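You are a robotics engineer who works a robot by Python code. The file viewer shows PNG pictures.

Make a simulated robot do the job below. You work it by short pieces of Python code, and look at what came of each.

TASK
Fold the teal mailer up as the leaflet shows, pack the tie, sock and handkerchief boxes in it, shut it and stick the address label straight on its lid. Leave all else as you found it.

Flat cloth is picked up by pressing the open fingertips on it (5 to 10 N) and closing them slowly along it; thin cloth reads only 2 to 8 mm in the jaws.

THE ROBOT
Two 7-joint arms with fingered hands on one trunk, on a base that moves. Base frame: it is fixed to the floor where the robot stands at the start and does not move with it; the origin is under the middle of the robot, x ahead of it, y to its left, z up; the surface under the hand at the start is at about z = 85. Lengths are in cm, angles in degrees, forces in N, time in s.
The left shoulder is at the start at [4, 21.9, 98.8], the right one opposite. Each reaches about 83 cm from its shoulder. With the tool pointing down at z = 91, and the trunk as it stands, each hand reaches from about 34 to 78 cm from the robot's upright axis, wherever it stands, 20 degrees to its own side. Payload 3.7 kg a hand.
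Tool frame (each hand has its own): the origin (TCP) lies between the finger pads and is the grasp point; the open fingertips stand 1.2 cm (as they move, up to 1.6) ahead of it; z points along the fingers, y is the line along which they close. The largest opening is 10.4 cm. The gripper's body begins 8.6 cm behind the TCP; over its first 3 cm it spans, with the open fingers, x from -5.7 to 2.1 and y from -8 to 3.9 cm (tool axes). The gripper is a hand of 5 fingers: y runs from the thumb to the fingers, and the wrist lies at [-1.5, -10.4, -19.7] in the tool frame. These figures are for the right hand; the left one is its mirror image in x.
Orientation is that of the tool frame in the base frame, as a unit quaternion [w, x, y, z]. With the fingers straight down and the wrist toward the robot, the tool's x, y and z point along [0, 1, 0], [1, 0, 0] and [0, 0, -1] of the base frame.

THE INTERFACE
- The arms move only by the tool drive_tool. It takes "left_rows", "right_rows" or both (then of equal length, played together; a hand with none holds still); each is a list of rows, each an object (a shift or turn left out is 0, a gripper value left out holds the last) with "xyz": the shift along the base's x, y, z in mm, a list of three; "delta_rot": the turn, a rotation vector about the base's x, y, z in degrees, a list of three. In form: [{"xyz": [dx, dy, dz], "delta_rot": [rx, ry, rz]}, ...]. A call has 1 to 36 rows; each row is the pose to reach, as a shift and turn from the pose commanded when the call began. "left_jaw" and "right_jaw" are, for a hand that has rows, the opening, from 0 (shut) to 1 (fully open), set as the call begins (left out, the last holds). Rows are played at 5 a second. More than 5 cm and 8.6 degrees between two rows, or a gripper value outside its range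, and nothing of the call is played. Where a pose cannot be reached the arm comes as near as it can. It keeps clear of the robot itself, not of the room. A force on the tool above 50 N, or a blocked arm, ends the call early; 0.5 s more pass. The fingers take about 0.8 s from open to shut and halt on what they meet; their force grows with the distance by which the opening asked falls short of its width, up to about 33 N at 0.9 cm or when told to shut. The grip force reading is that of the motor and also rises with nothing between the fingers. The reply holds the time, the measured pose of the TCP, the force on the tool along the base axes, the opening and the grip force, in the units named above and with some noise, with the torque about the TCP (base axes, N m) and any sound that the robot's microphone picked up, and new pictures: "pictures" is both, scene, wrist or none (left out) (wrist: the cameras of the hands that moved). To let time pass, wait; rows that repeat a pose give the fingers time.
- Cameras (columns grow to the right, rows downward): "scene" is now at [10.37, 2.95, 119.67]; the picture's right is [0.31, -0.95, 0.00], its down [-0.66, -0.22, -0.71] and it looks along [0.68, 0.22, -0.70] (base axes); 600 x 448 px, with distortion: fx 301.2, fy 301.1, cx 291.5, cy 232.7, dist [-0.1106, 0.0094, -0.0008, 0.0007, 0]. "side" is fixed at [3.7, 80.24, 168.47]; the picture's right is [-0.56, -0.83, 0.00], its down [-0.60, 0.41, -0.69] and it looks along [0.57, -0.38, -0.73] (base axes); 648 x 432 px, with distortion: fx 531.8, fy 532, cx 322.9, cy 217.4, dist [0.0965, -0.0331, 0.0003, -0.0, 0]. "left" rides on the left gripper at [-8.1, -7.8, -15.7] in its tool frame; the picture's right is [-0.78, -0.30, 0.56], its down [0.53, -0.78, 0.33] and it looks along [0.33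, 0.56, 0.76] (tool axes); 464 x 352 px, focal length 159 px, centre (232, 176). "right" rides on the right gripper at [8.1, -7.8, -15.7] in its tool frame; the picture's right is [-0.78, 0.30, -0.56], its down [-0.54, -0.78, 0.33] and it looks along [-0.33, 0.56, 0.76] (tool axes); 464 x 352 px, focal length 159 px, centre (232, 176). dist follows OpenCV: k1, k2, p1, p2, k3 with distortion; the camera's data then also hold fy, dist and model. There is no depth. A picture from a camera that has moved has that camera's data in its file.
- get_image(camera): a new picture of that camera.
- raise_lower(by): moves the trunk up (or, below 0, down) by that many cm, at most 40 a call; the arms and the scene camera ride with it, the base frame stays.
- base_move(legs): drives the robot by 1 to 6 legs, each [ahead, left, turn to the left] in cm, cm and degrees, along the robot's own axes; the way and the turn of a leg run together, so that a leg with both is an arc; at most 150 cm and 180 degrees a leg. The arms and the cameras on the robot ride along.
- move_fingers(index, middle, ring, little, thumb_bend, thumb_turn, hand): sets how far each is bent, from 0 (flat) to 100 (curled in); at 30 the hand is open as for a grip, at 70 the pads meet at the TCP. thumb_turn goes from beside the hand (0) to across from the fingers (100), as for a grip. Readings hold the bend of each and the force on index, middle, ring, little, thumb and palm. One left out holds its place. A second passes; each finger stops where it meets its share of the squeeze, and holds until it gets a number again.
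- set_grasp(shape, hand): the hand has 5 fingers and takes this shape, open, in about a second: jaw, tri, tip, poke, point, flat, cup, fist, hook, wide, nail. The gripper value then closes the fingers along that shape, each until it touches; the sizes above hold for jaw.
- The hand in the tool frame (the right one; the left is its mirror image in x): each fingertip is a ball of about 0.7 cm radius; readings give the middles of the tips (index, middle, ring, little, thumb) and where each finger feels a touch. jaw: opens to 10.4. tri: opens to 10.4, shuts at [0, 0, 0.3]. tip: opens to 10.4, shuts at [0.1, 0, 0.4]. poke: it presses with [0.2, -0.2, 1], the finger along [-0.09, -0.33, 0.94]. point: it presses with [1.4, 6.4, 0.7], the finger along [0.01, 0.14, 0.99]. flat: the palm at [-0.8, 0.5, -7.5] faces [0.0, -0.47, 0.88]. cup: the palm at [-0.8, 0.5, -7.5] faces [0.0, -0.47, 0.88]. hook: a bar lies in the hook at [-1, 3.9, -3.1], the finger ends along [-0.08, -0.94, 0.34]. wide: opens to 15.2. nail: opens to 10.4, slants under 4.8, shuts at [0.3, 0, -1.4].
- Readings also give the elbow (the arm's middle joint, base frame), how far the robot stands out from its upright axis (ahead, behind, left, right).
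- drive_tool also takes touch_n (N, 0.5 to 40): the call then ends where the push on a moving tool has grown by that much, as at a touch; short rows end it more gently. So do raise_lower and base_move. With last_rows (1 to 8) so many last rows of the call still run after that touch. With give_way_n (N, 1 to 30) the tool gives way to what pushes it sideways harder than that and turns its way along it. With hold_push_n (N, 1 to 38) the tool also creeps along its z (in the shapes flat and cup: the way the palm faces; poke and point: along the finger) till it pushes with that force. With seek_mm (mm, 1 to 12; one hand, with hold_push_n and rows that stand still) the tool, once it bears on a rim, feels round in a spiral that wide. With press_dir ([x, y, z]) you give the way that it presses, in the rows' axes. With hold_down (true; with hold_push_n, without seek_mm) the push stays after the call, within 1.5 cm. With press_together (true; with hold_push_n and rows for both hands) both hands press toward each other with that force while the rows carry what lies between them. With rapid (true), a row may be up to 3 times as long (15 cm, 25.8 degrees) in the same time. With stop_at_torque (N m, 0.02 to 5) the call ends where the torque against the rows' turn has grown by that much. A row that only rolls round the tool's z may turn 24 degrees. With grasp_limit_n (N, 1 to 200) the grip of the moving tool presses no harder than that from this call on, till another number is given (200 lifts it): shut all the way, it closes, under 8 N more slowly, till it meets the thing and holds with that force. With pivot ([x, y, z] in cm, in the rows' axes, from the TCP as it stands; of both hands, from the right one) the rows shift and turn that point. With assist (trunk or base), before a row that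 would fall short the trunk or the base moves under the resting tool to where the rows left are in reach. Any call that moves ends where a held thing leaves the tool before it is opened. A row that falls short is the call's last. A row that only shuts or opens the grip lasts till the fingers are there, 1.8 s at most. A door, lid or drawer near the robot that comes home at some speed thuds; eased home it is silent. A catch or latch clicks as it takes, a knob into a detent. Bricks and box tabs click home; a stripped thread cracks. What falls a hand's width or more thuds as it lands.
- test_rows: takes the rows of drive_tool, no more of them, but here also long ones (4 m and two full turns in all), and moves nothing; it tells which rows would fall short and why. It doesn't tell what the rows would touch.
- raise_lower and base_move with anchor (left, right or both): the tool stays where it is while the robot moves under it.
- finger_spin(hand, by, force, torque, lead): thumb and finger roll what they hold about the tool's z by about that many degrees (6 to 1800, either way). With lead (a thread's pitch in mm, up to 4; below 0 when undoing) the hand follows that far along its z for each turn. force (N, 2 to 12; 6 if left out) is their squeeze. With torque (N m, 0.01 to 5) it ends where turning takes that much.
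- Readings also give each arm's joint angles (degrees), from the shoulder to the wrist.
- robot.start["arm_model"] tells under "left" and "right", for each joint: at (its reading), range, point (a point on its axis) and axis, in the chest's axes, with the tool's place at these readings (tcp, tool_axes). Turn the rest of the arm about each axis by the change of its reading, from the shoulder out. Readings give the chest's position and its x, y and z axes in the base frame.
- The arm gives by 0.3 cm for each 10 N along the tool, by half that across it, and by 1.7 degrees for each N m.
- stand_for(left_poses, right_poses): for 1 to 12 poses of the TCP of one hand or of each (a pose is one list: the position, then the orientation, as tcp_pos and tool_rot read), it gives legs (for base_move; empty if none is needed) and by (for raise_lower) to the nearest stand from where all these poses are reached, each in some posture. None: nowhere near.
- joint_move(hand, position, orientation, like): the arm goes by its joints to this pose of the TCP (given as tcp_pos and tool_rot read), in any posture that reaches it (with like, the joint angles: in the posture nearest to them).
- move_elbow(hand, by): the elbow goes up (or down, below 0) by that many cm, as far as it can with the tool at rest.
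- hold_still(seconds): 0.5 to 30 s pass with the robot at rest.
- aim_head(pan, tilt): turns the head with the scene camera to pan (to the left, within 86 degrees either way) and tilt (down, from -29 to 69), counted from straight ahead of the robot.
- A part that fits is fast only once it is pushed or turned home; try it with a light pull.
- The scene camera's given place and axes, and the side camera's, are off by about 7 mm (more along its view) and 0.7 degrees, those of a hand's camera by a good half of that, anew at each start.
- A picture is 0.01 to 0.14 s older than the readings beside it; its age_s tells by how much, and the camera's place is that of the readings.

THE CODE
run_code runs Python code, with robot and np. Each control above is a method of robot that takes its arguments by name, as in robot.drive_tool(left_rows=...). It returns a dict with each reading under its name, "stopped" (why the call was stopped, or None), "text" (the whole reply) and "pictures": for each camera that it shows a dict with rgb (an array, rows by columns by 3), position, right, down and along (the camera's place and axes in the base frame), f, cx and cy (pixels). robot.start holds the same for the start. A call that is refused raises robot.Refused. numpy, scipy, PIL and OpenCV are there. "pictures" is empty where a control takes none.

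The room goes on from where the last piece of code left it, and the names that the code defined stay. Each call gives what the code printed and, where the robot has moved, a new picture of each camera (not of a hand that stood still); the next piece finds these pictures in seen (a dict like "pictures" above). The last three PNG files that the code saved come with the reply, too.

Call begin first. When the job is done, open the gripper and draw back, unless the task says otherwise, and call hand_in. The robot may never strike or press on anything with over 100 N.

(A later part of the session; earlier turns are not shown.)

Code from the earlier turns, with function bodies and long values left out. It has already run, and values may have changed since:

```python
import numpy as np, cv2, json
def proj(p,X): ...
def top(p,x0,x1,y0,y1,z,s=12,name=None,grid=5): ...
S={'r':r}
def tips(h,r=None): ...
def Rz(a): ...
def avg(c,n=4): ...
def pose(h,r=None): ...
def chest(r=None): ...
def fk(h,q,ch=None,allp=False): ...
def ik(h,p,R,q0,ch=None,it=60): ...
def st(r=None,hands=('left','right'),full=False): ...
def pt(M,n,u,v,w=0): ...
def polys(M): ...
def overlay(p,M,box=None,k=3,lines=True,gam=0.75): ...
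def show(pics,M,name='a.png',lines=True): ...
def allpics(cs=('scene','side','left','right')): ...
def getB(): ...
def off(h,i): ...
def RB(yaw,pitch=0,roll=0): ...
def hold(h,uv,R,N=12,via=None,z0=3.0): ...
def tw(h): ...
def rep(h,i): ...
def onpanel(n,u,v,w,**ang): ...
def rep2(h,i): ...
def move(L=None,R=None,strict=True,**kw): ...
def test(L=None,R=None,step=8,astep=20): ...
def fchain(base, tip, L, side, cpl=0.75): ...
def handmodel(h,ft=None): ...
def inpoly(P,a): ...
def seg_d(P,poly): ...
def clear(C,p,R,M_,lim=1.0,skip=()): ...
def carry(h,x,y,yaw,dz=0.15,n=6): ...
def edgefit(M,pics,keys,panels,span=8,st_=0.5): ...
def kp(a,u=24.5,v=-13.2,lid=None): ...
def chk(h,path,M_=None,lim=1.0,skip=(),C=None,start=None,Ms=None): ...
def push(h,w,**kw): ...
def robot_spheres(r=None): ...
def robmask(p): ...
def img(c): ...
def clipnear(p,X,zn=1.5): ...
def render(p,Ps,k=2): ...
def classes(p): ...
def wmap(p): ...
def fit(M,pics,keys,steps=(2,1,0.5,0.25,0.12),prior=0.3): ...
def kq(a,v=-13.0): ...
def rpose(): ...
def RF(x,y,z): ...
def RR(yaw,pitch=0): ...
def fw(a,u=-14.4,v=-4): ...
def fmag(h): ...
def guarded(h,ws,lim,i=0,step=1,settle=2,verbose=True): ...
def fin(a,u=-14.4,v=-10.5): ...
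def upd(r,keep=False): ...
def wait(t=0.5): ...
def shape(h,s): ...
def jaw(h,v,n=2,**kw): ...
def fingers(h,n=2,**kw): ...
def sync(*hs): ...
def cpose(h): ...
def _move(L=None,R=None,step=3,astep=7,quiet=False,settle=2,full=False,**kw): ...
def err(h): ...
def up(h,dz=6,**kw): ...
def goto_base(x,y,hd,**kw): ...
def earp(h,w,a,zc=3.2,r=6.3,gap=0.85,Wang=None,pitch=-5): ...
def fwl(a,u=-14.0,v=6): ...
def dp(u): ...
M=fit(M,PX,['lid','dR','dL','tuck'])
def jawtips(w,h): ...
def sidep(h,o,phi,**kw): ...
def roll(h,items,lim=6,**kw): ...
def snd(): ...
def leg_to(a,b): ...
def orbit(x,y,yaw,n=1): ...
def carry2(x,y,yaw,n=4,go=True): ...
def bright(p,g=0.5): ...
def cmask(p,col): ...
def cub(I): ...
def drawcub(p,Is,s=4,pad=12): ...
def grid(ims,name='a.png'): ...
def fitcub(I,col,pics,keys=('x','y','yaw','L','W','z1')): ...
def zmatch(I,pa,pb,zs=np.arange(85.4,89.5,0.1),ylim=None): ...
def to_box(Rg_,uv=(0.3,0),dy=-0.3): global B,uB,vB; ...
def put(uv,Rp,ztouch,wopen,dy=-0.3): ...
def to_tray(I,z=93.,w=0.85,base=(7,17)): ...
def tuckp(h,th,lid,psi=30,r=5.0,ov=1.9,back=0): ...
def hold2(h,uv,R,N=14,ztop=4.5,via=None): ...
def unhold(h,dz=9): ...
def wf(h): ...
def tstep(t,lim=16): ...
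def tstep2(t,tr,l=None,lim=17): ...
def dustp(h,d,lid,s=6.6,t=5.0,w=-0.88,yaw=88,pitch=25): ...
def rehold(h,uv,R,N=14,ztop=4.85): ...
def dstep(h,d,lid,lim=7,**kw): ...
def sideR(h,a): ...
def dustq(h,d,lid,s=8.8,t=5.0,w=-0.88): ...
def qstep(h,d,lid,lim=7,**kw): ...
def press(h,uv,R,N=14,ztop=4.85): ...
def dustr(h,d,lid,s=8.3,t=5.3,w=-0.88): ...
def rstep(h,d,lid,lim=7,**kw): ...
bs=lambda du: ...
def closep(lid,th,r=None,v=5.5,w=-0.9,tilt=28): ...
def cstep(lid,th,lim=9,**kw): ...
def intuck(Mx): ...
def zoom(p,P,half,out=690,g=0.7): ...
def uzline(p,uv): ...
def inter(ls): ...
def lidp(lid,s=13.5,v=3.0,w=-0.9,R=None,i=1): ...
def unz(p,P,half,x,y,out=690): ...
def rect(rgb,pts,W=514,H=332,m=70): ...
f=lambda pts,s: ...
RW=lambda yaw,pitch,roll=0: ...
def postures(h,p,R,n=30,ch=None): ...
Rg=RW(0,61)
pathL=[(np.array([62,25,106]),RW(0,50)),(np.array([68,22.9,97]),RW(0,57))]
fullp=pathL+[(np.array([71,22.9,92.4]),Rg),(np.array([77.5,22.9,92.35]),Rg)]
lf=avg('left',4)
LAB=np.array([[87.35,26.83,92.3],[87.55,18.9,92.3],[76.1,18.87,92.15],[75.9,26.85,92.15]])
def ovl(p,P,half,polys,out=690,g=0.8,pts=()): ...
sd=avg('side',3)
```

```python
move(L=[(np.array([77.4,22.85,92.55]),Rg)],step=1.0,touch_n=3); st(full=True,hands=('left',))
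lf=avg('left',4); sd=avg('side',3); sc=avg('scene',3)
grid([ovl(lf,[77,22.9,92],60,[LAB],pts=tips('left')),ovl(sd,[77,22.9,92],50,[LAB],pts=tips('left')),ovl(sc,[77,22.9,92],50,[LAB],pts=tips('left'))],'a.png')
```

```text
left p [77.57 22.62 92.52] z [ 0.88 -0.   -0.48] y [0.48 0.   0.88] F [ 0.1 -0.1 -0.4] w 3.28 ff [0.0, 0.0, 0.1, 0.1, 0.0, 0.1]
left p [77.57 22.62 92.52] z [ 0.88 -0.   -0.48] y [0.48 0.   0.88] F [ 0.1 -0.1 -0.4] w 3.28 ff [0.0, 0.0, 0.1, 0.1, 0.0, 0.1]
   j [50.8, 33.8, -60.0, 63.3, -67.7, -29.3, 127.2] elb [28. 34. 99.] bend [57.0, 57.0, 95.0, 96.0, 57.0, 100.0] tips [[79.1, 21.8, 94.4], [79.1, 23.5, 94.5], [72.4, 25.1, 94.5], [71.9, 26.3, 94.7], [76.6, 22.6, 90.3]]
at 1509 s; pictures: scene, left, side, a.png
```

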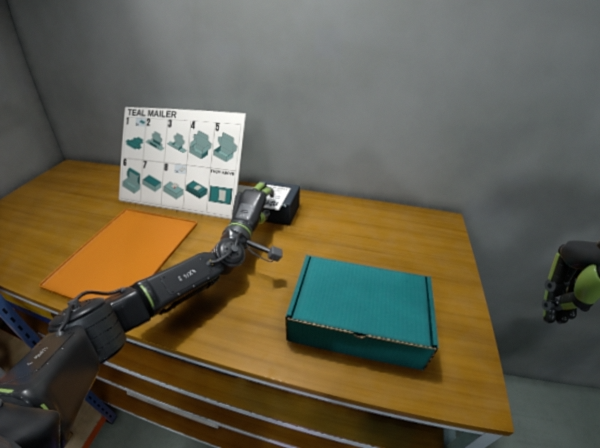

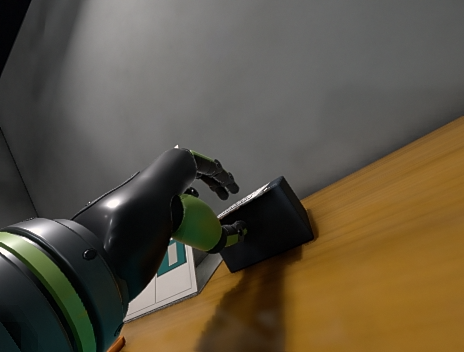

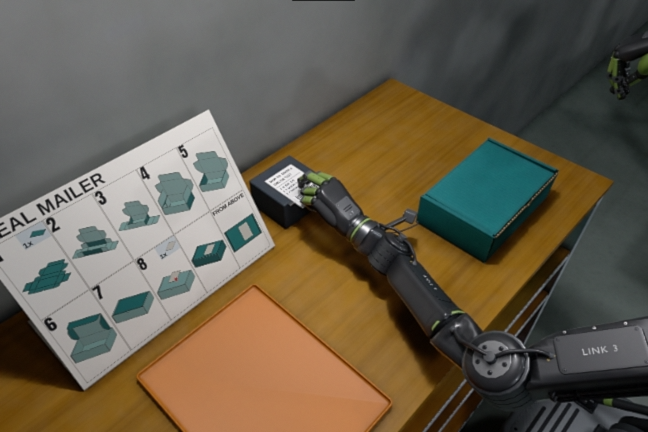

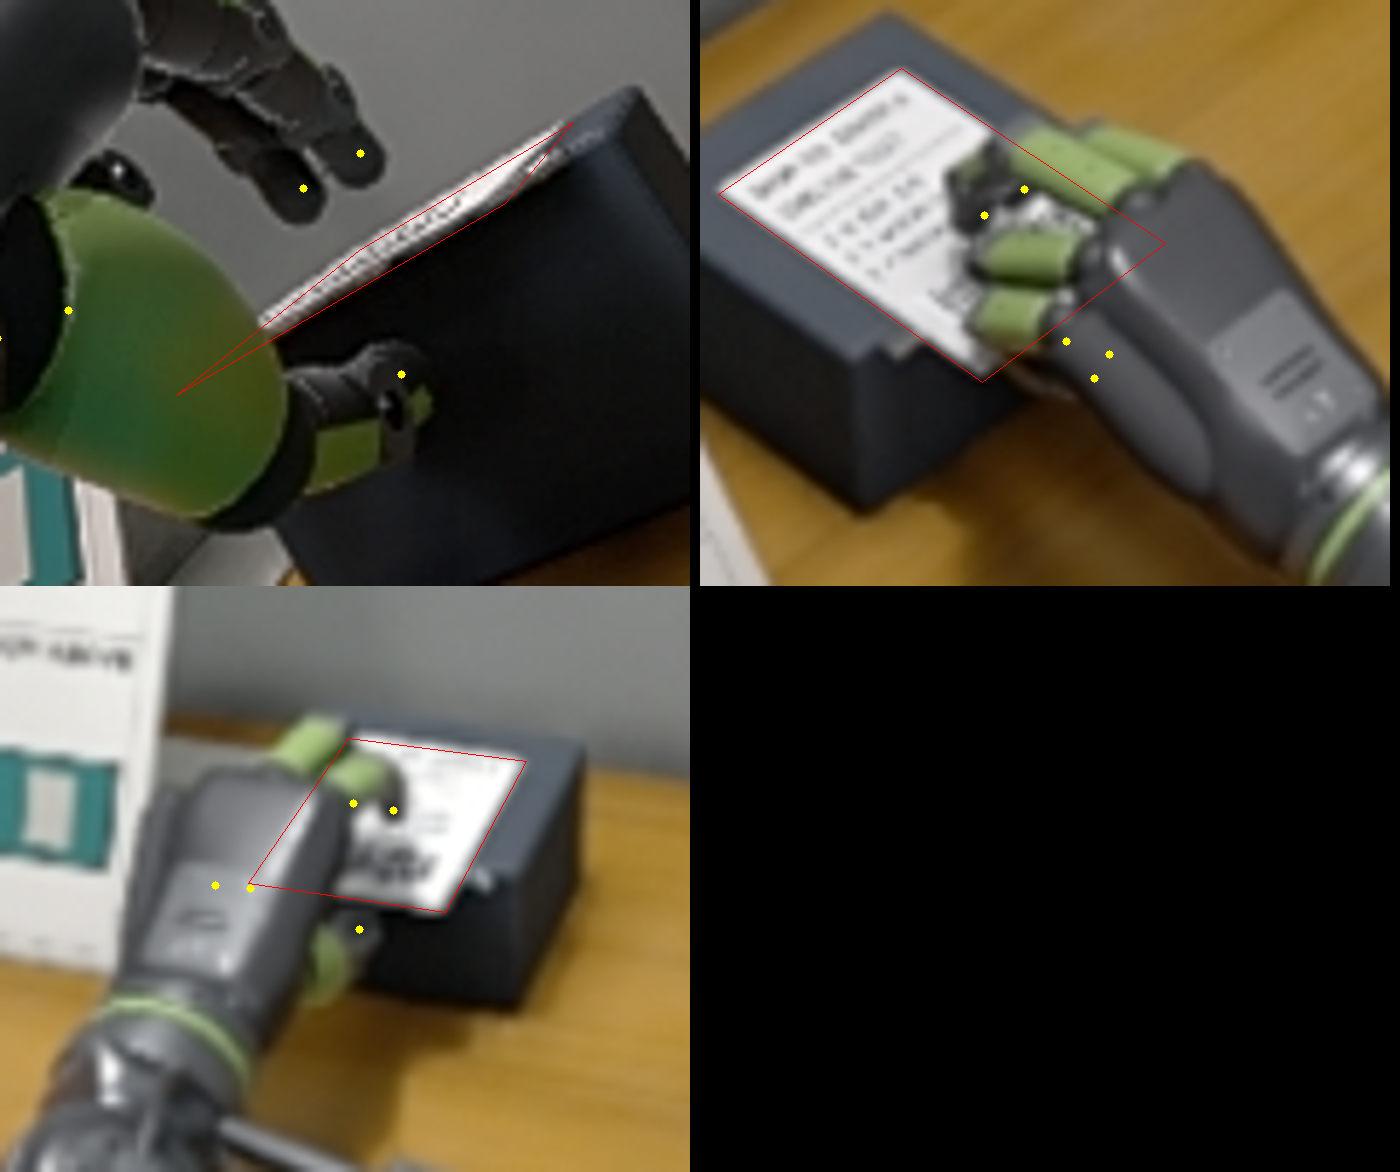

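```python
ims=[]
for w in (0.14,0.06):
    r=jaw('left',w,4,grasp_limit_n=6); st(hands=('left',)); print(r['left_fingertips'],np.round(tips('left')[[0,1,4]],2))
    ims.append(zoom(img('left'),[77,22.9,92],50))
r=jaw('left',0.0,6,grasp_limit_n=6); st(hands=('left',)); print(r['text'][:1500]); print(np.round(tips('left')[[0,1,4]],2))
ims.append(zoom(avg('left',3),[77,22.9,92],50)); ims.append(ovl(avg('side',3),[79,22.9,92],50,[LAB]))
grid(ims,'a.png')
```

```text
left p [77.56 22.64 92.49] z [ 0.88  0.   -0.48] y [0.48 0.   0.88] F [-0.2 -0.1 -0.1] w 1.57 ff [0.0, 0.1, 0.0, 0.1, 0.0, 0.0]
[[-0.9, 1.43, 0.44], [0.89, 1.42, 0.41], [2.51, -0.75, -5.51], [3.77, -0.76, -6.05], [0.0, -1.51, 0.25]] [[78.64 21.75 93.54]
 [78.6  23.54 93.54]
 [77.06 22.64 91.05]]
left p [77.56 22.63 92.49] z [ 0.88 -0.   -0.48] y [0.48 0.   0.88] F [ 0.1 -0.1  0.1] w 0.51 ff [0.1, 0.0, 0.2, 0.1, 0.0, 0.0]
[[-0.94, 0.93, 0.36], [0.9, 1.03, 0.43], [2.51, -0.75, -5.51], [3.6, -0.78, -6.06], [0.04, -1.11, 0.34]] [[78.32 21.69 93.14]
 [78.43 23.53 93.18]
 [77.33 22.67 91.35]]
  > left_touch: [[-0.78, 0.27, 0.7], [0.66, 0.46, 0.88], -, -, [-0.18, -0.71, -1.05]]
left p [77.56 22.59 92.57] z [ 0.88 -0.   -0.47] y [0.47 0.   0.88] F [ 0.3 -0.2  1.1] w 0.12 ff [4.3, 3.1, 0.0, 0.0, 5.8, 0.0]
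time: 1513.5
left_tcp_pos: [70.9, 38.72, 92.57]
left_tool_rot: [0.322, 0.538, 0.67, 0.399]
left_wrist_force: [1.5, -0.2, 2.7]
left_mean force: [0.37, -0.1, 1.13]
left_torque: [0.02, -0.15, -0.05]
left_grip_width: 0.12
left_finger_force: 6.5
left_shape: tri
left_bend: [69.0, 69.0, 100.0, 100.0, 71.0, 100.0]
left_finger forces: [4.3, 3.1, 0.0, 0.0, 5.8, 0.0]
left_fingertips: [[-0.85, 0.84, 0.44], [0.87, 0.76, 0.48], [2.49, -0.49, -6.53], [3.69, -0.61, -7.03], [0.04, -0.64, 0.33]]
left_touch: [[-0.78, 0.27, 0.7], [0.66, 0.46, 0.88], -, -, [-0.18, -0.71, -1.05]]
left_joint angles: [50.7, 33.8, -60.0, 63.2, -68.2, -29.4, 127.7]
left_elbow: [19.96, 39.24, 98.65]
right_tcp_pos: [46.96, -18.4, 107.99]
right_tool_rot: [-0.017, 0.568, 0.823, -0.021]
right_wrist_force: [-0.6, 0.1, -0.4]
right_mean force: [0.01, 0.06, -0.16]
right_torque: [-0.03, 0.04, 0.01]
right_grip_width: 0.0
right_finger_force: 32.6
right_shape: jaw
right_bend: [73.0, 74.0, 71.0, 71.0, 77.0, 100.0]
right_finger forces: [0.0, 0.0, 0.0, 0.0, 0.0, 0.1]
right_fingertips: [[0.6, -0.3, 0.09], [-1.09, -0.56, -0.12], [-2.79, 0.37, 0.05], [-4.08, 0.61, -1.22], [0.01, 1.35, -0.46]]
right_joint angles: [94.0, 68.1, -64.4, 129.6, 82.8, -91.0, 52.0]
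right_elbow: [31.16, -49.22, 117.22]
left joints allow a turn about the tool's z of: [70.0, -260.0]
trunk travel left (down, up): [-39.2, 8.0]
robot x, y, heading: [2.88, -3.75, 12.5]
stands out: [77.1, 35.0, 45.6, 57.8]
chest position: [3.39, -3.52, 115.17]
chest axes: [[0.976, 0.21
[[78.35 21.74 93.1 ]
 [78.34 23.46 93.01]
 [77.55 22.63 91.85]]
at 1514 s; pictures: scene, left, side, a.png
```

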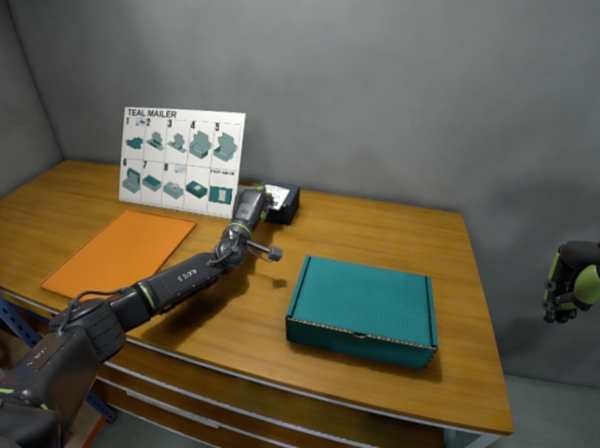

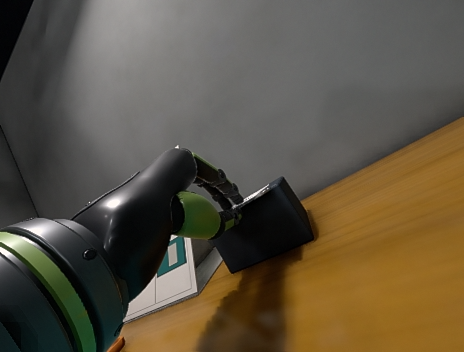

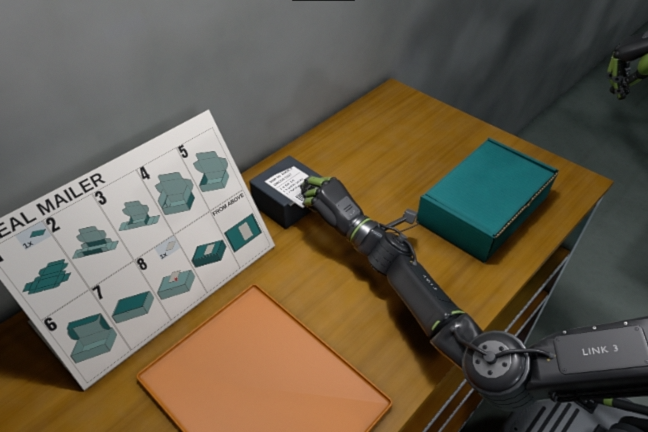

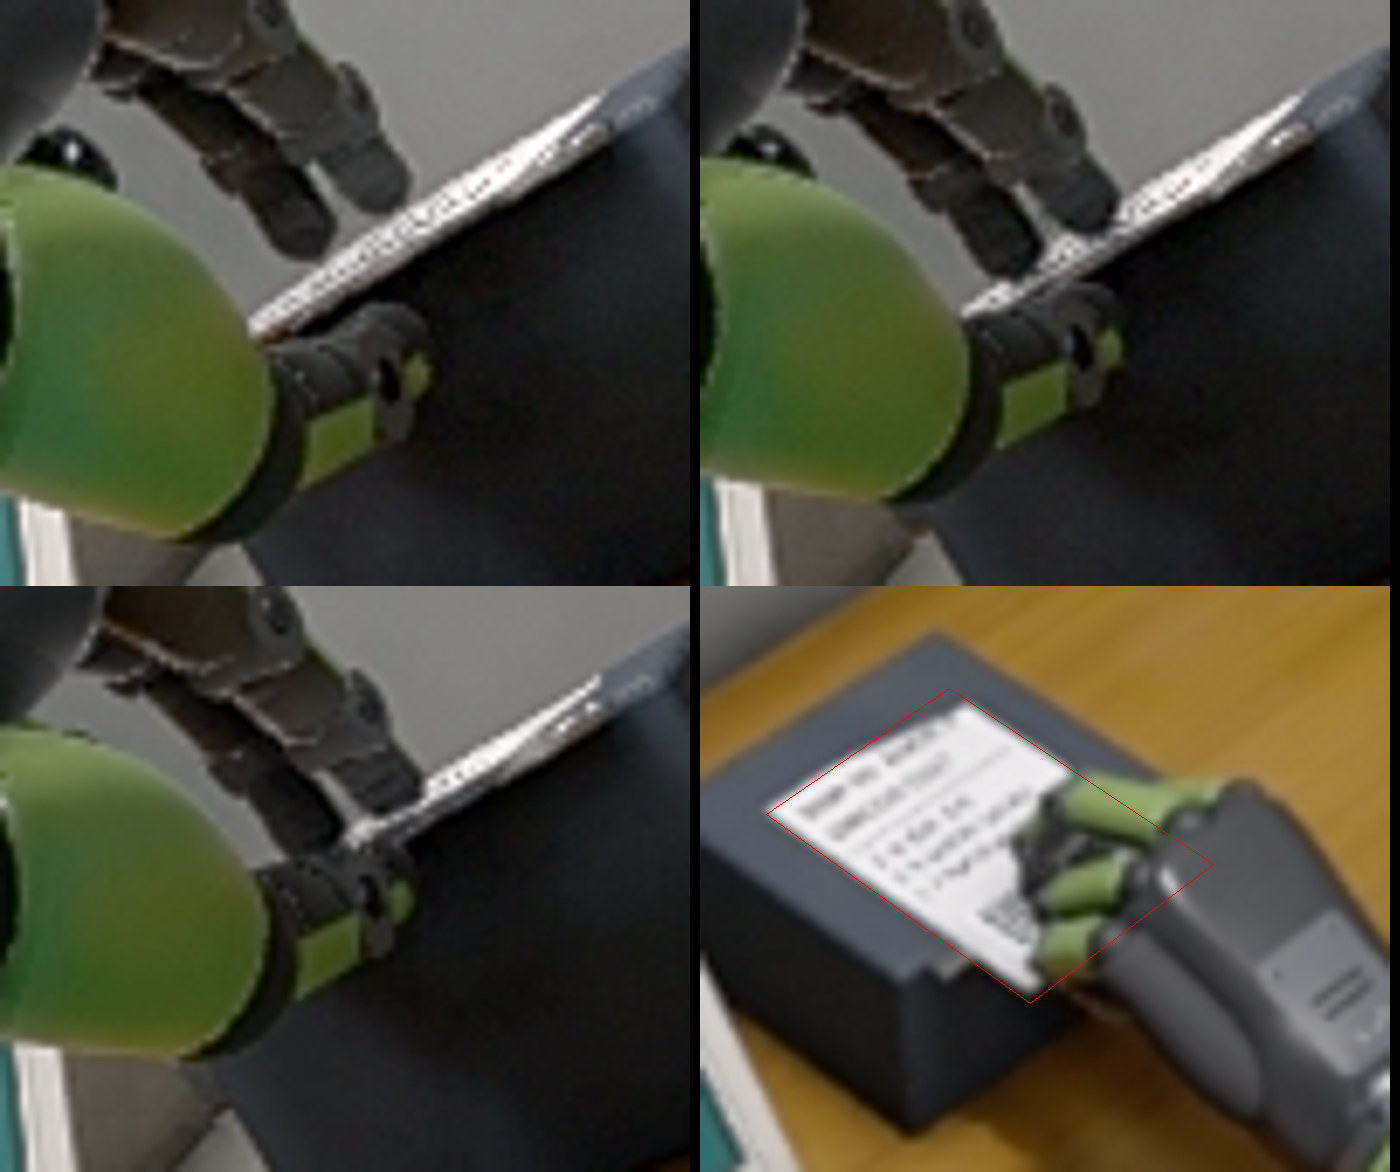

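```python
def tl():
    t=S['r']['text']; 
    for l in t.split('\n'):
        if l.startswith(('left_touch','left_fingertips','left_torque')): print('   ',l)
ims=[]
p0,R0=cpose('left')
for dz,dx in ((0.8,0),(2.0,0.0)):
    move(L=[(p0+np.array([dx,0,dz]),R0)],step=0.3); tl()
    ims.append(zoom(avg('left',2),pose('left')[0]+[2,0,0],60)); ims.append(ovl(avg('side',2),[80,22.9,92],50,[LAB]))
grid(ims,'a.png')
```

```text
> left_touch: [[-0.81, 0.22, 0.63], [0.9, 0.11, 0.49], -, -, [-0.03, -0.33, 0.13]]
left p [77.52 22.58 93.37] z [ 0.88 -0.   -0.48] y [0.48 0.   0.88] F [-1.4  0.4  0.8] w 0.1 ff [2.9, 1.6, 0.0, 0.1, 5.9, 0.1]
    left_torque: [0.01, -0.06, 0.04]
    left_fingertips: [[-0.78, 0.66, 0.51], [0.97, 0.74, 0.25], [2.53, -0.5, -6.6], [3.69, -0.61, -7.03], [0.04, -0.64, 0.33]]
    left_touch: [[-0.81, 0.22, 0.63], [0.9, 0.11, 0.49], -, -, [-0.03, -0.33, 0.13]]
  > left_touch: [[-0.79, 0.13, 0.6], [0.93, 0.09, 0.43], -, -, [-0.02, -0.02, 0.06]]
left p [77.57 22.67 94.76] z [ 0.88 -0.   -0.48] y [0.48 0.   0.88] F [-0.1 -0.2 -0.1] w 0.04 ff [2.4, 1.3, 0.0, 0.0, 3.5, 0.0]
    left_torque: [-0.04, 0.0, 0.0]
    left_fingertips: [[-0.79, 0.58, 0.41], [0.97, 0.74, 0.25], [2.48, -0.41, -6.55], [3.69, -0.61, -7.03], [0.02, -0.61, 0.29]]
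    left_touch: [[-0.79, 0.13, 0.6], [0.93, 0.09, 0.43], -, -, [-0.02, -0.02, 0.06]]
at 1516 s; pictures: scene, left, side, a.png
```

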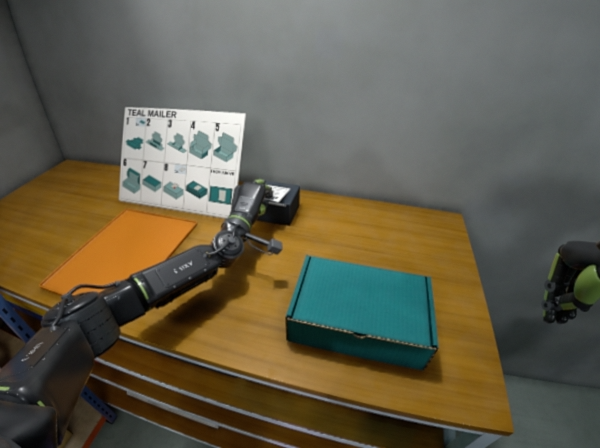

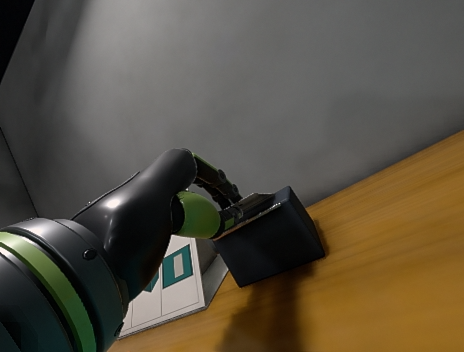

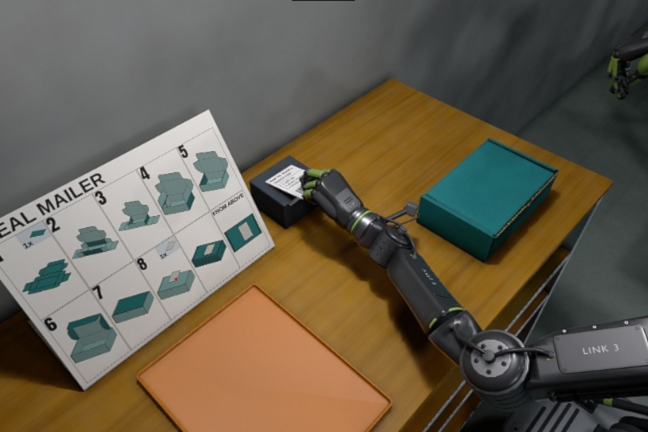

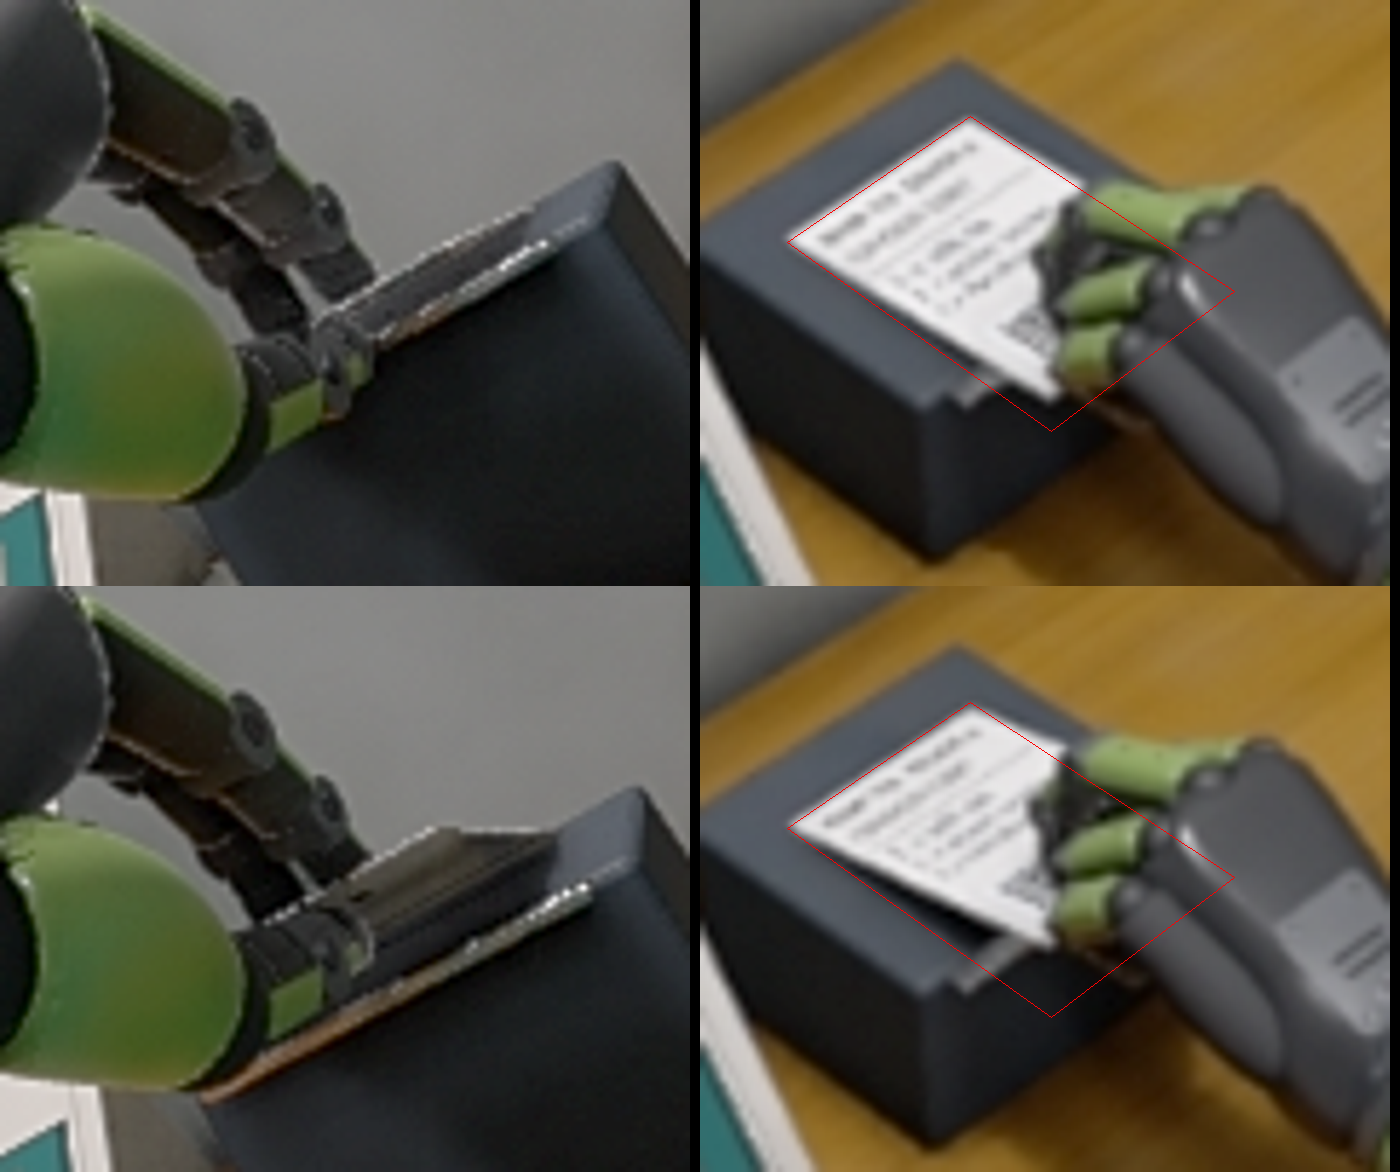

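```python
ims=[]
for dz,dx in ((4.0,0.5),(8.0,0.5)):
    move(L=[(p0+np.array([dx,0,dz]),R0)],step=0.4); tl()
    ims.append(zoom(avg('left',2),pose('left')[0]+[3,0,-1],70)); ims.append(ovl(avg('side',2),[80,22.9,94],50,[LAB]))
grid(ims,'a.png')
```

```text
> left_touch: [[-0.8, 0.03, 0.36], [0.92, 0.05, 0.4], -, -, [-0.08, 0.02, 0.16]]
left p [78.   22.9  96.58] z [ 0.88  0.   -0.48] y [0.48 0.   0.88] F [-0.2 -0.1 -0.3] w 0.0 ff [2.1, 1.6, 0.0, 0.0, 3.7, 0.0]
    left_torque: [0.03, 0.02, 0.03]
    left_fingertips: [[-0.79, 0.58, 0.41], [0.84, 0.71, 0.41], [2.48, -0.41, -6.55], [3.69, -0.61, -7.03], [-0.02, -0.52, 0.18]]
    left_touch: [[-0.8, 0.03, 0.36], [0.92, 0.05, 0.4], -, -, [-0.08, 0.02, 0.16]]
  > left_touch: [[-0.83, 0.01, 0.34], [0.87, 0.09, 0.3], -, -, [0.04, -0.05, 0.33]]
left p [ 78.13  22.87 100.5 ] z [ 0.88 -0.01 -0.48] y [0.48 0.   0.88] F [ 0.1  0.2 -0.2] w 0.0 ff [2.4, 2.2, 0.0, 0.0, 4.5, 0.1]
    left_torque: [0.0, -0.01, 0.03]
    left_fingertips: [[-0.88, 0.43, 0.39], [1.01, 0.62, 0.4], [2.48, -0.41, -6.55], [3.69, -0.61, -7.03], [-0.02, -0.52, 0.18]]
    left_touch: [[-0.83, 0.01, 0.34], [0.87, 0.09, 0.3], -, -, [0.04, -0.05, 0.33]]
at 1521 s; pictures: scene, left, side, a.png
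```

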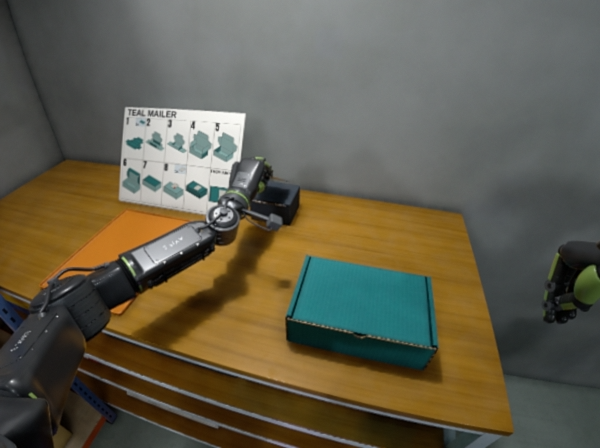

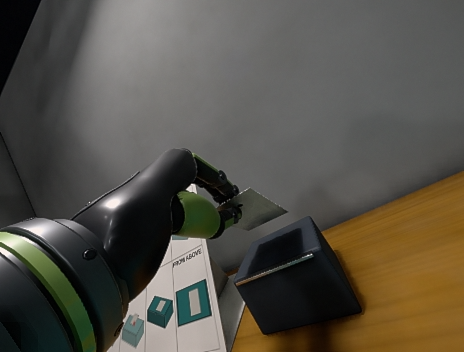

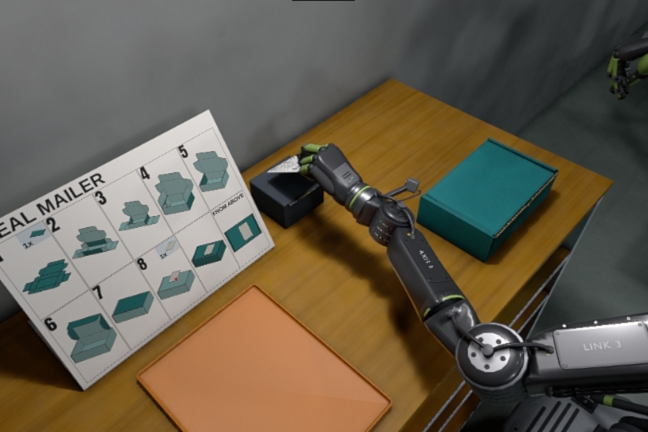

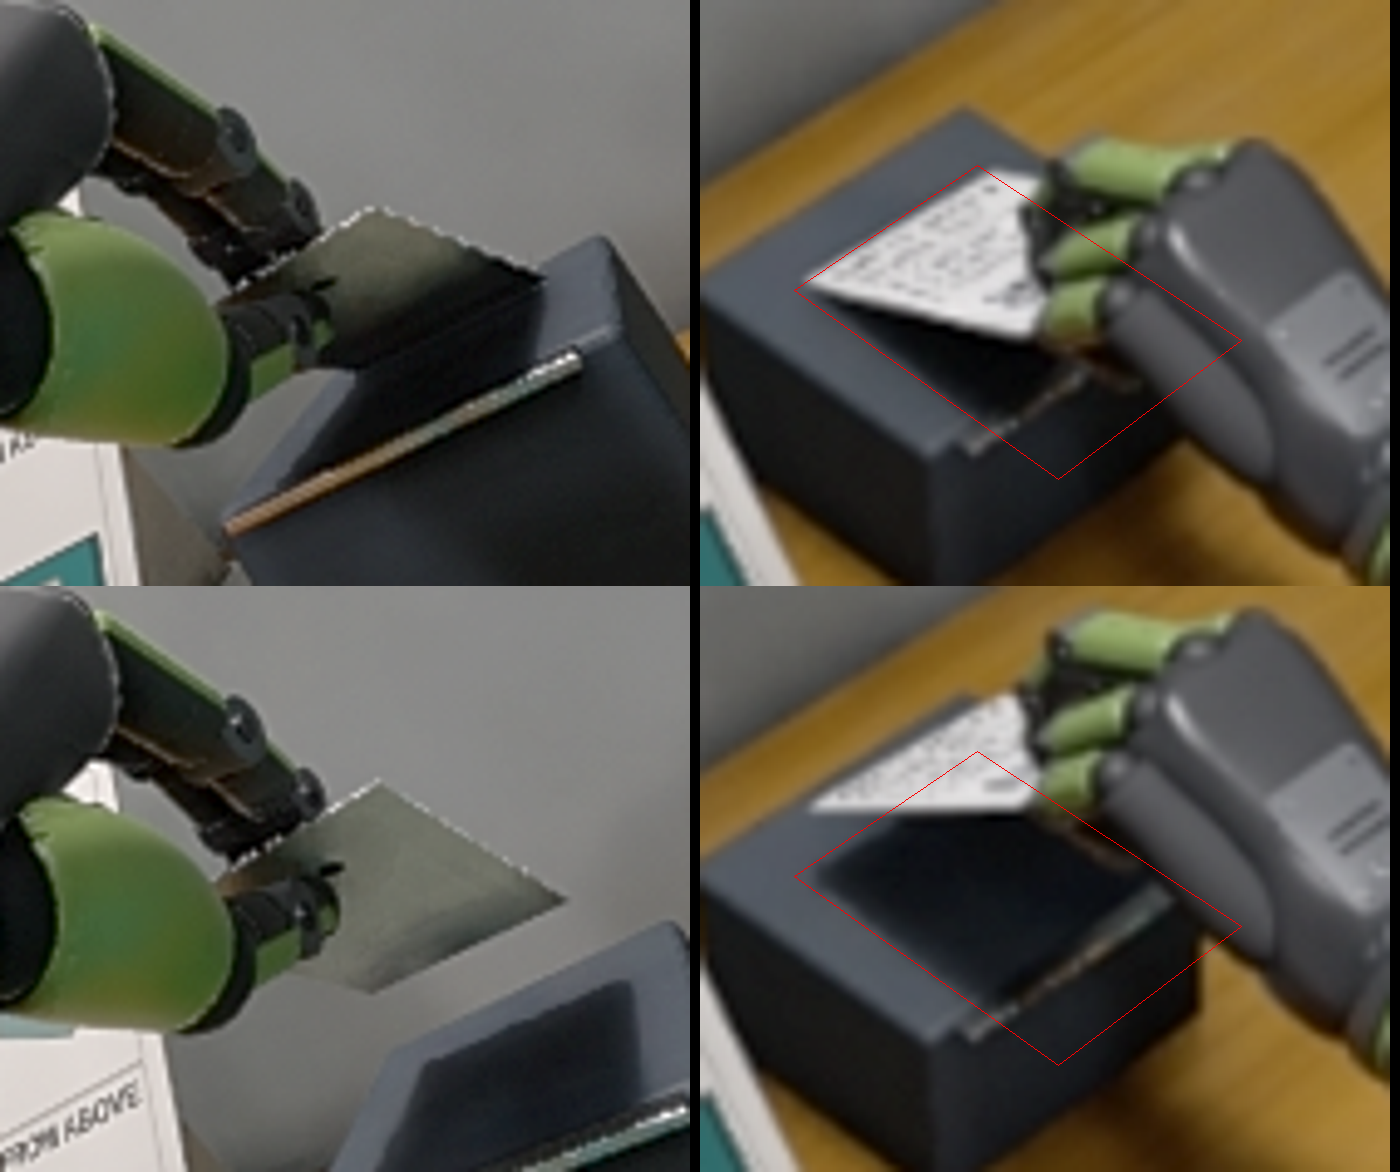

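```python
pathL=[(np.array([76,22,104]),R0),(np.array([62,10,105]),R0),(np.array([49,-6.9,104]),RW(0.7,64))]
print(test(L=pathL))
print(test(L=pathL+[(np.array([49,-6.9,96.5]),RW(0.7,68))]))
c,C=chest(); print(c)
q=np.array(S['r']['left_joint angles'])
for dx,dy in ((0,0),(-2,-8),(-4,-14),(-6,-14)):
    ch=(c+np.array([dx,dy,0]),C)
    qq,e=ik('left',np.array([49,-6.9,96.5]),RW(0.7,68),[50,30,-70,110,-50,-60,100],ch); print(dx,dy,np.round(qq),round(e,2),np.round(fk('left',qq,ch,True)[2][[3,5]]))
```

```text
True
True
[  2.57  -4.14 115.21]
0 0 [ 16.   7. -63. 112. -78. -66.  73.] 0.0 [[16. 20. 85.]
 [27. -6. 94.]]
-2 -8 [ 15.  20. -56. 119. -72. -61.  76.] 0.0 [[13. 19. 86.]
 [27. -6. 94.]]
-4 -14 [ 17.  31. -52. 121. -66. -59.  83.] 0.0 [[12. 19. 89.]
 [27. -6. 94.]]
-6 -14 [ 20.  31. -52. 118. -65. -58.  84.] 0.0 [[11. 19. 89.]
 [27. -6. 94.]]
at 1521 s; pictures: scene, side
```

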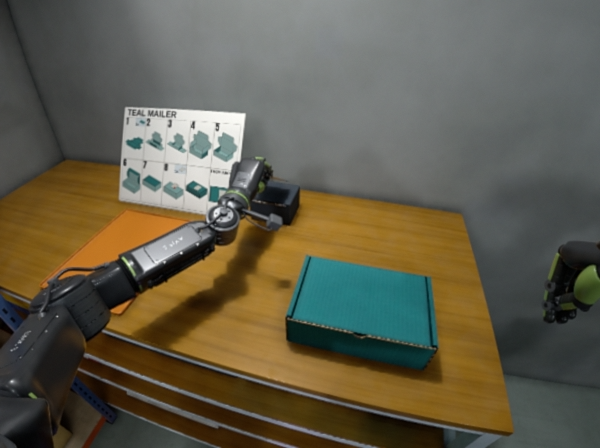

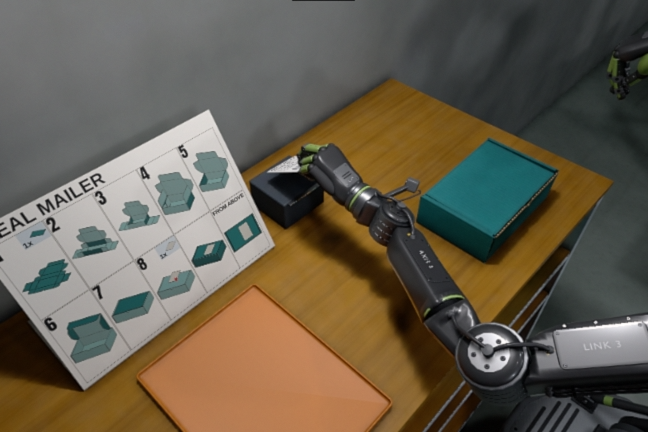

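```python
upd(robot.aim_head(pan=0,tilt=45)); tl()
sc0=avg('scene',3); sd0=avg('side',3); rt0=avg('right',3)
def boxpoly(M_,z=92.85,hu=8.3,hv=12.85):
    R_=Rz(M_['yaw']); return np.array([R_.apply([a*hu,b*hv,0])+[M_['x'],M_['y'],z] for a,b in ((-1,-1),(-1,1),(1,1),(1,-1))])
def topo(p,z,polys,x0=40,x1=66,y0=-22,y1=12,s=20,cols=((255,0,0),(255,255,0),(0,255,0))):
    im=top(p,x0,x1,y0,y1,z,s,None,0).copy()
    for Q,c in zip(polys,cols):
        Q=np.array(Q); cv2.polylines(im,[np.round(np.c_[(y1-Q[:,1])*s,(x1-Q[:,0])*s]).astype(np.int32)],True,c,1)
    return im
grid([topo(p,92.85,[boxpoly(M)]) for p in (sc0,sd0,rt0)],'a.png')
```

```text
left_torque: [0.0, 0.04, 0.04]
    left_fingertips: [[-0.88, 0.43, 0.39], [1.01, 0.62, 0.4], [2.48, -0.41, -6.55], [3.69, -0.61, -7.03], [-0.02, -0.52, 0.18]]
    left_touch: [[-0.93, -0.05, 0.39], [0.91, 0.05, 0.35], -, -, [-0.01, 0.02, 0.34]]
at 1522 s; pictures: scene, side, a.png
```

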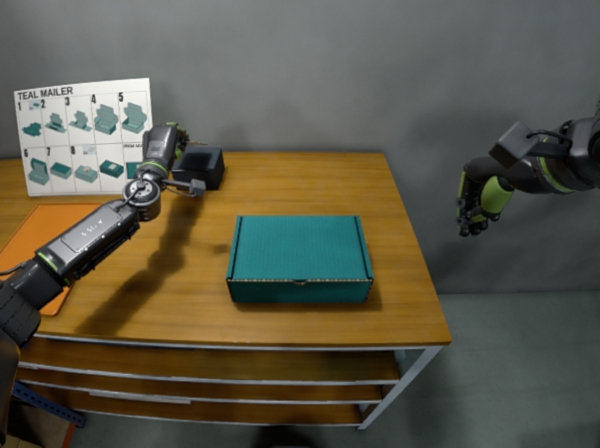

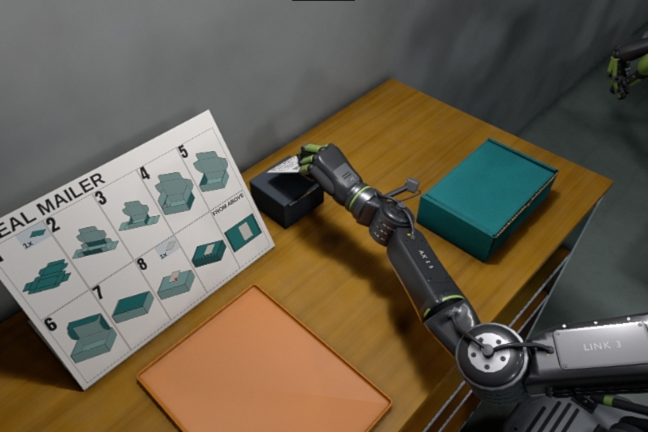

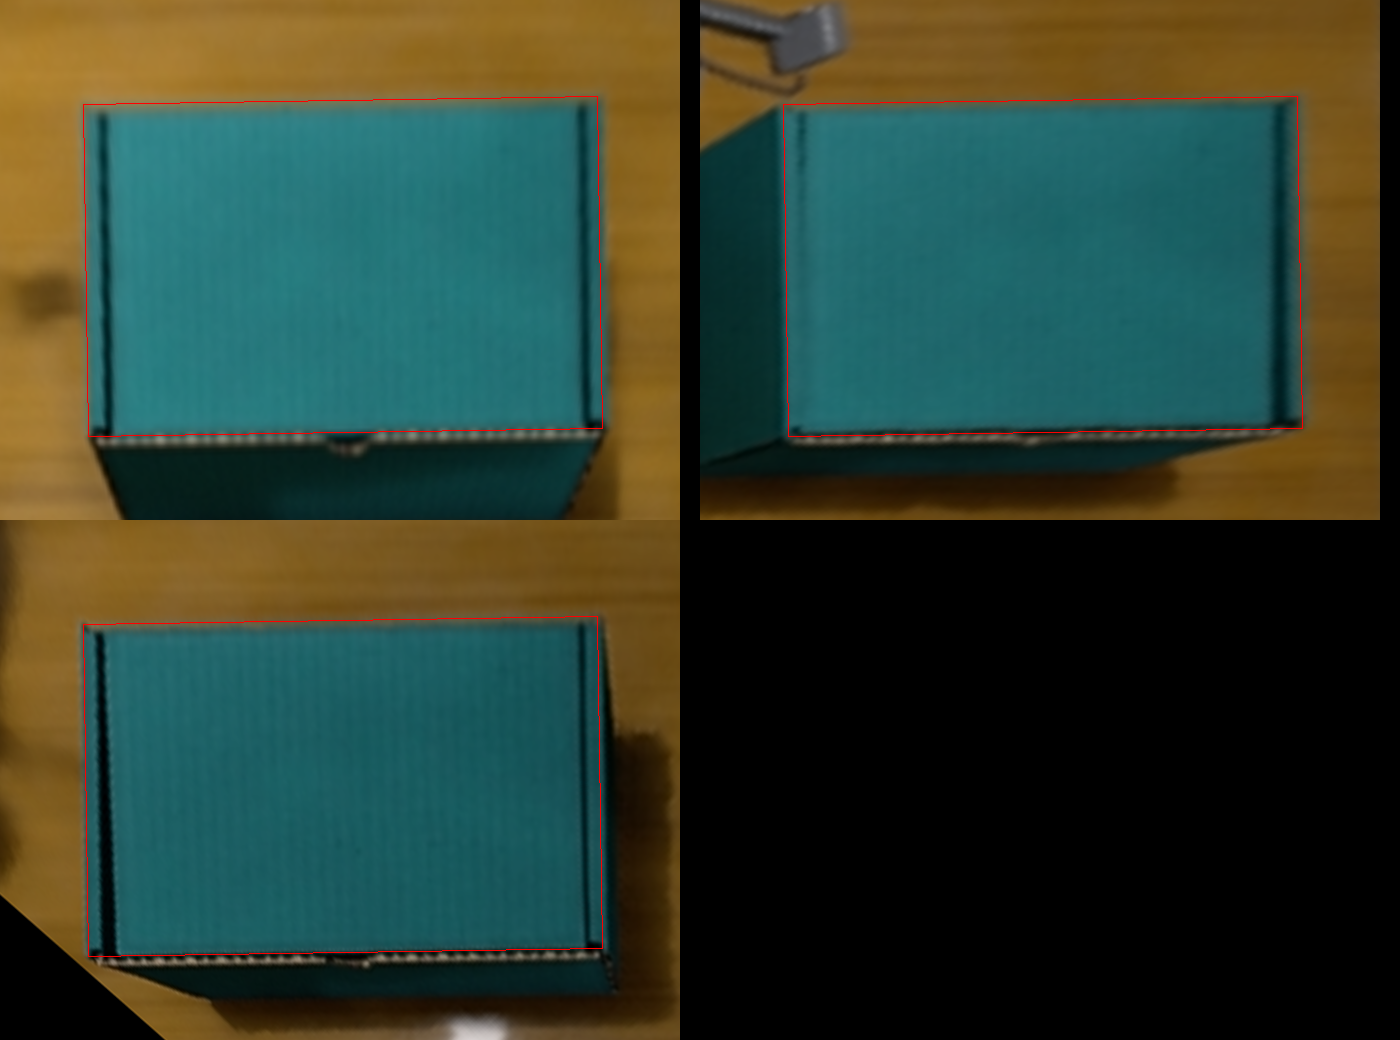

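```python
M['x']=52.5; M['y']=-5.15; M['yaw']=0.9
move(L=pathL,step=1.5,astep=3); tl(); st(full=True,hands=('left',))
ps=[avg(c,3) for c in ('scene','side','left','right')]
Pc=pose('left')[0]+[4,0,-2]
grid([zoom(ps[0],Pc,70),zoom(ps[1],Pc,50),zoom(ps[2],Pc,60),zoom(ps[3],Pc,60)],'a.png')
```

```text
> left_touch: [[-0.94, 0.01, 0.43], [0.91, 0.13, 0.33], -, -, [-0.19, 0.11, 0.27]]
left p [ 48.81  -7.19 104.42] z [ 0.9   0.01 -0.44] y [0.44 0.   0.9 ] F [-0.2  0.4  0.2] w 0.0 ff [2.4, 2.2, 0.0, 0.0, 4.8, 0.0]
    left_torque: [0.01, 0.01, -0.01]
    left_fingertips: [[-0.88, 0.43, 0.39], [1.01, 0.62, 0.4], [2.48, -0.41, -6.55], [3.69, -0.61, -7.03], [-0.09, -0.62, 0.37]]
    left_touch: [[-0.94, 0.01, 0.43], [0.91, 0.13, 0.33], -, -, [-0.19, 0.11, 0.27]]
  > left_touch: [[-0.94, 0.01, 0.43], [0.91, 0.13, 0.33], -, -, [-0.19, 0.11, 0.27]]
left p [ 48.81  -7.19 104.42] z [ 0.9   0.01 -0.44] y [0.44 0.   0.9 ] F [-0.2  0.4  0.2] w 0.0 ff [2.4, 2.2, 0.0, 0.0, 4.8, 0.0]
   j [51.5, 11.6, -83.1, 122.1, -48.8, -99.1, 70.1] elb [31. 22. 96.] bend [70.0, 70.0, 100.0, 100.0, 70.0, 100.0] tips [[49.4, -8.1, 104.6], [49.4, -6.2, 104.8], [42.7, -4.8, 106.9], [42.2, -3.6, 106.9], [48.9, -7.3, 103.7]]
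at 1529 s; pictures: scene, left, side, a.png
```

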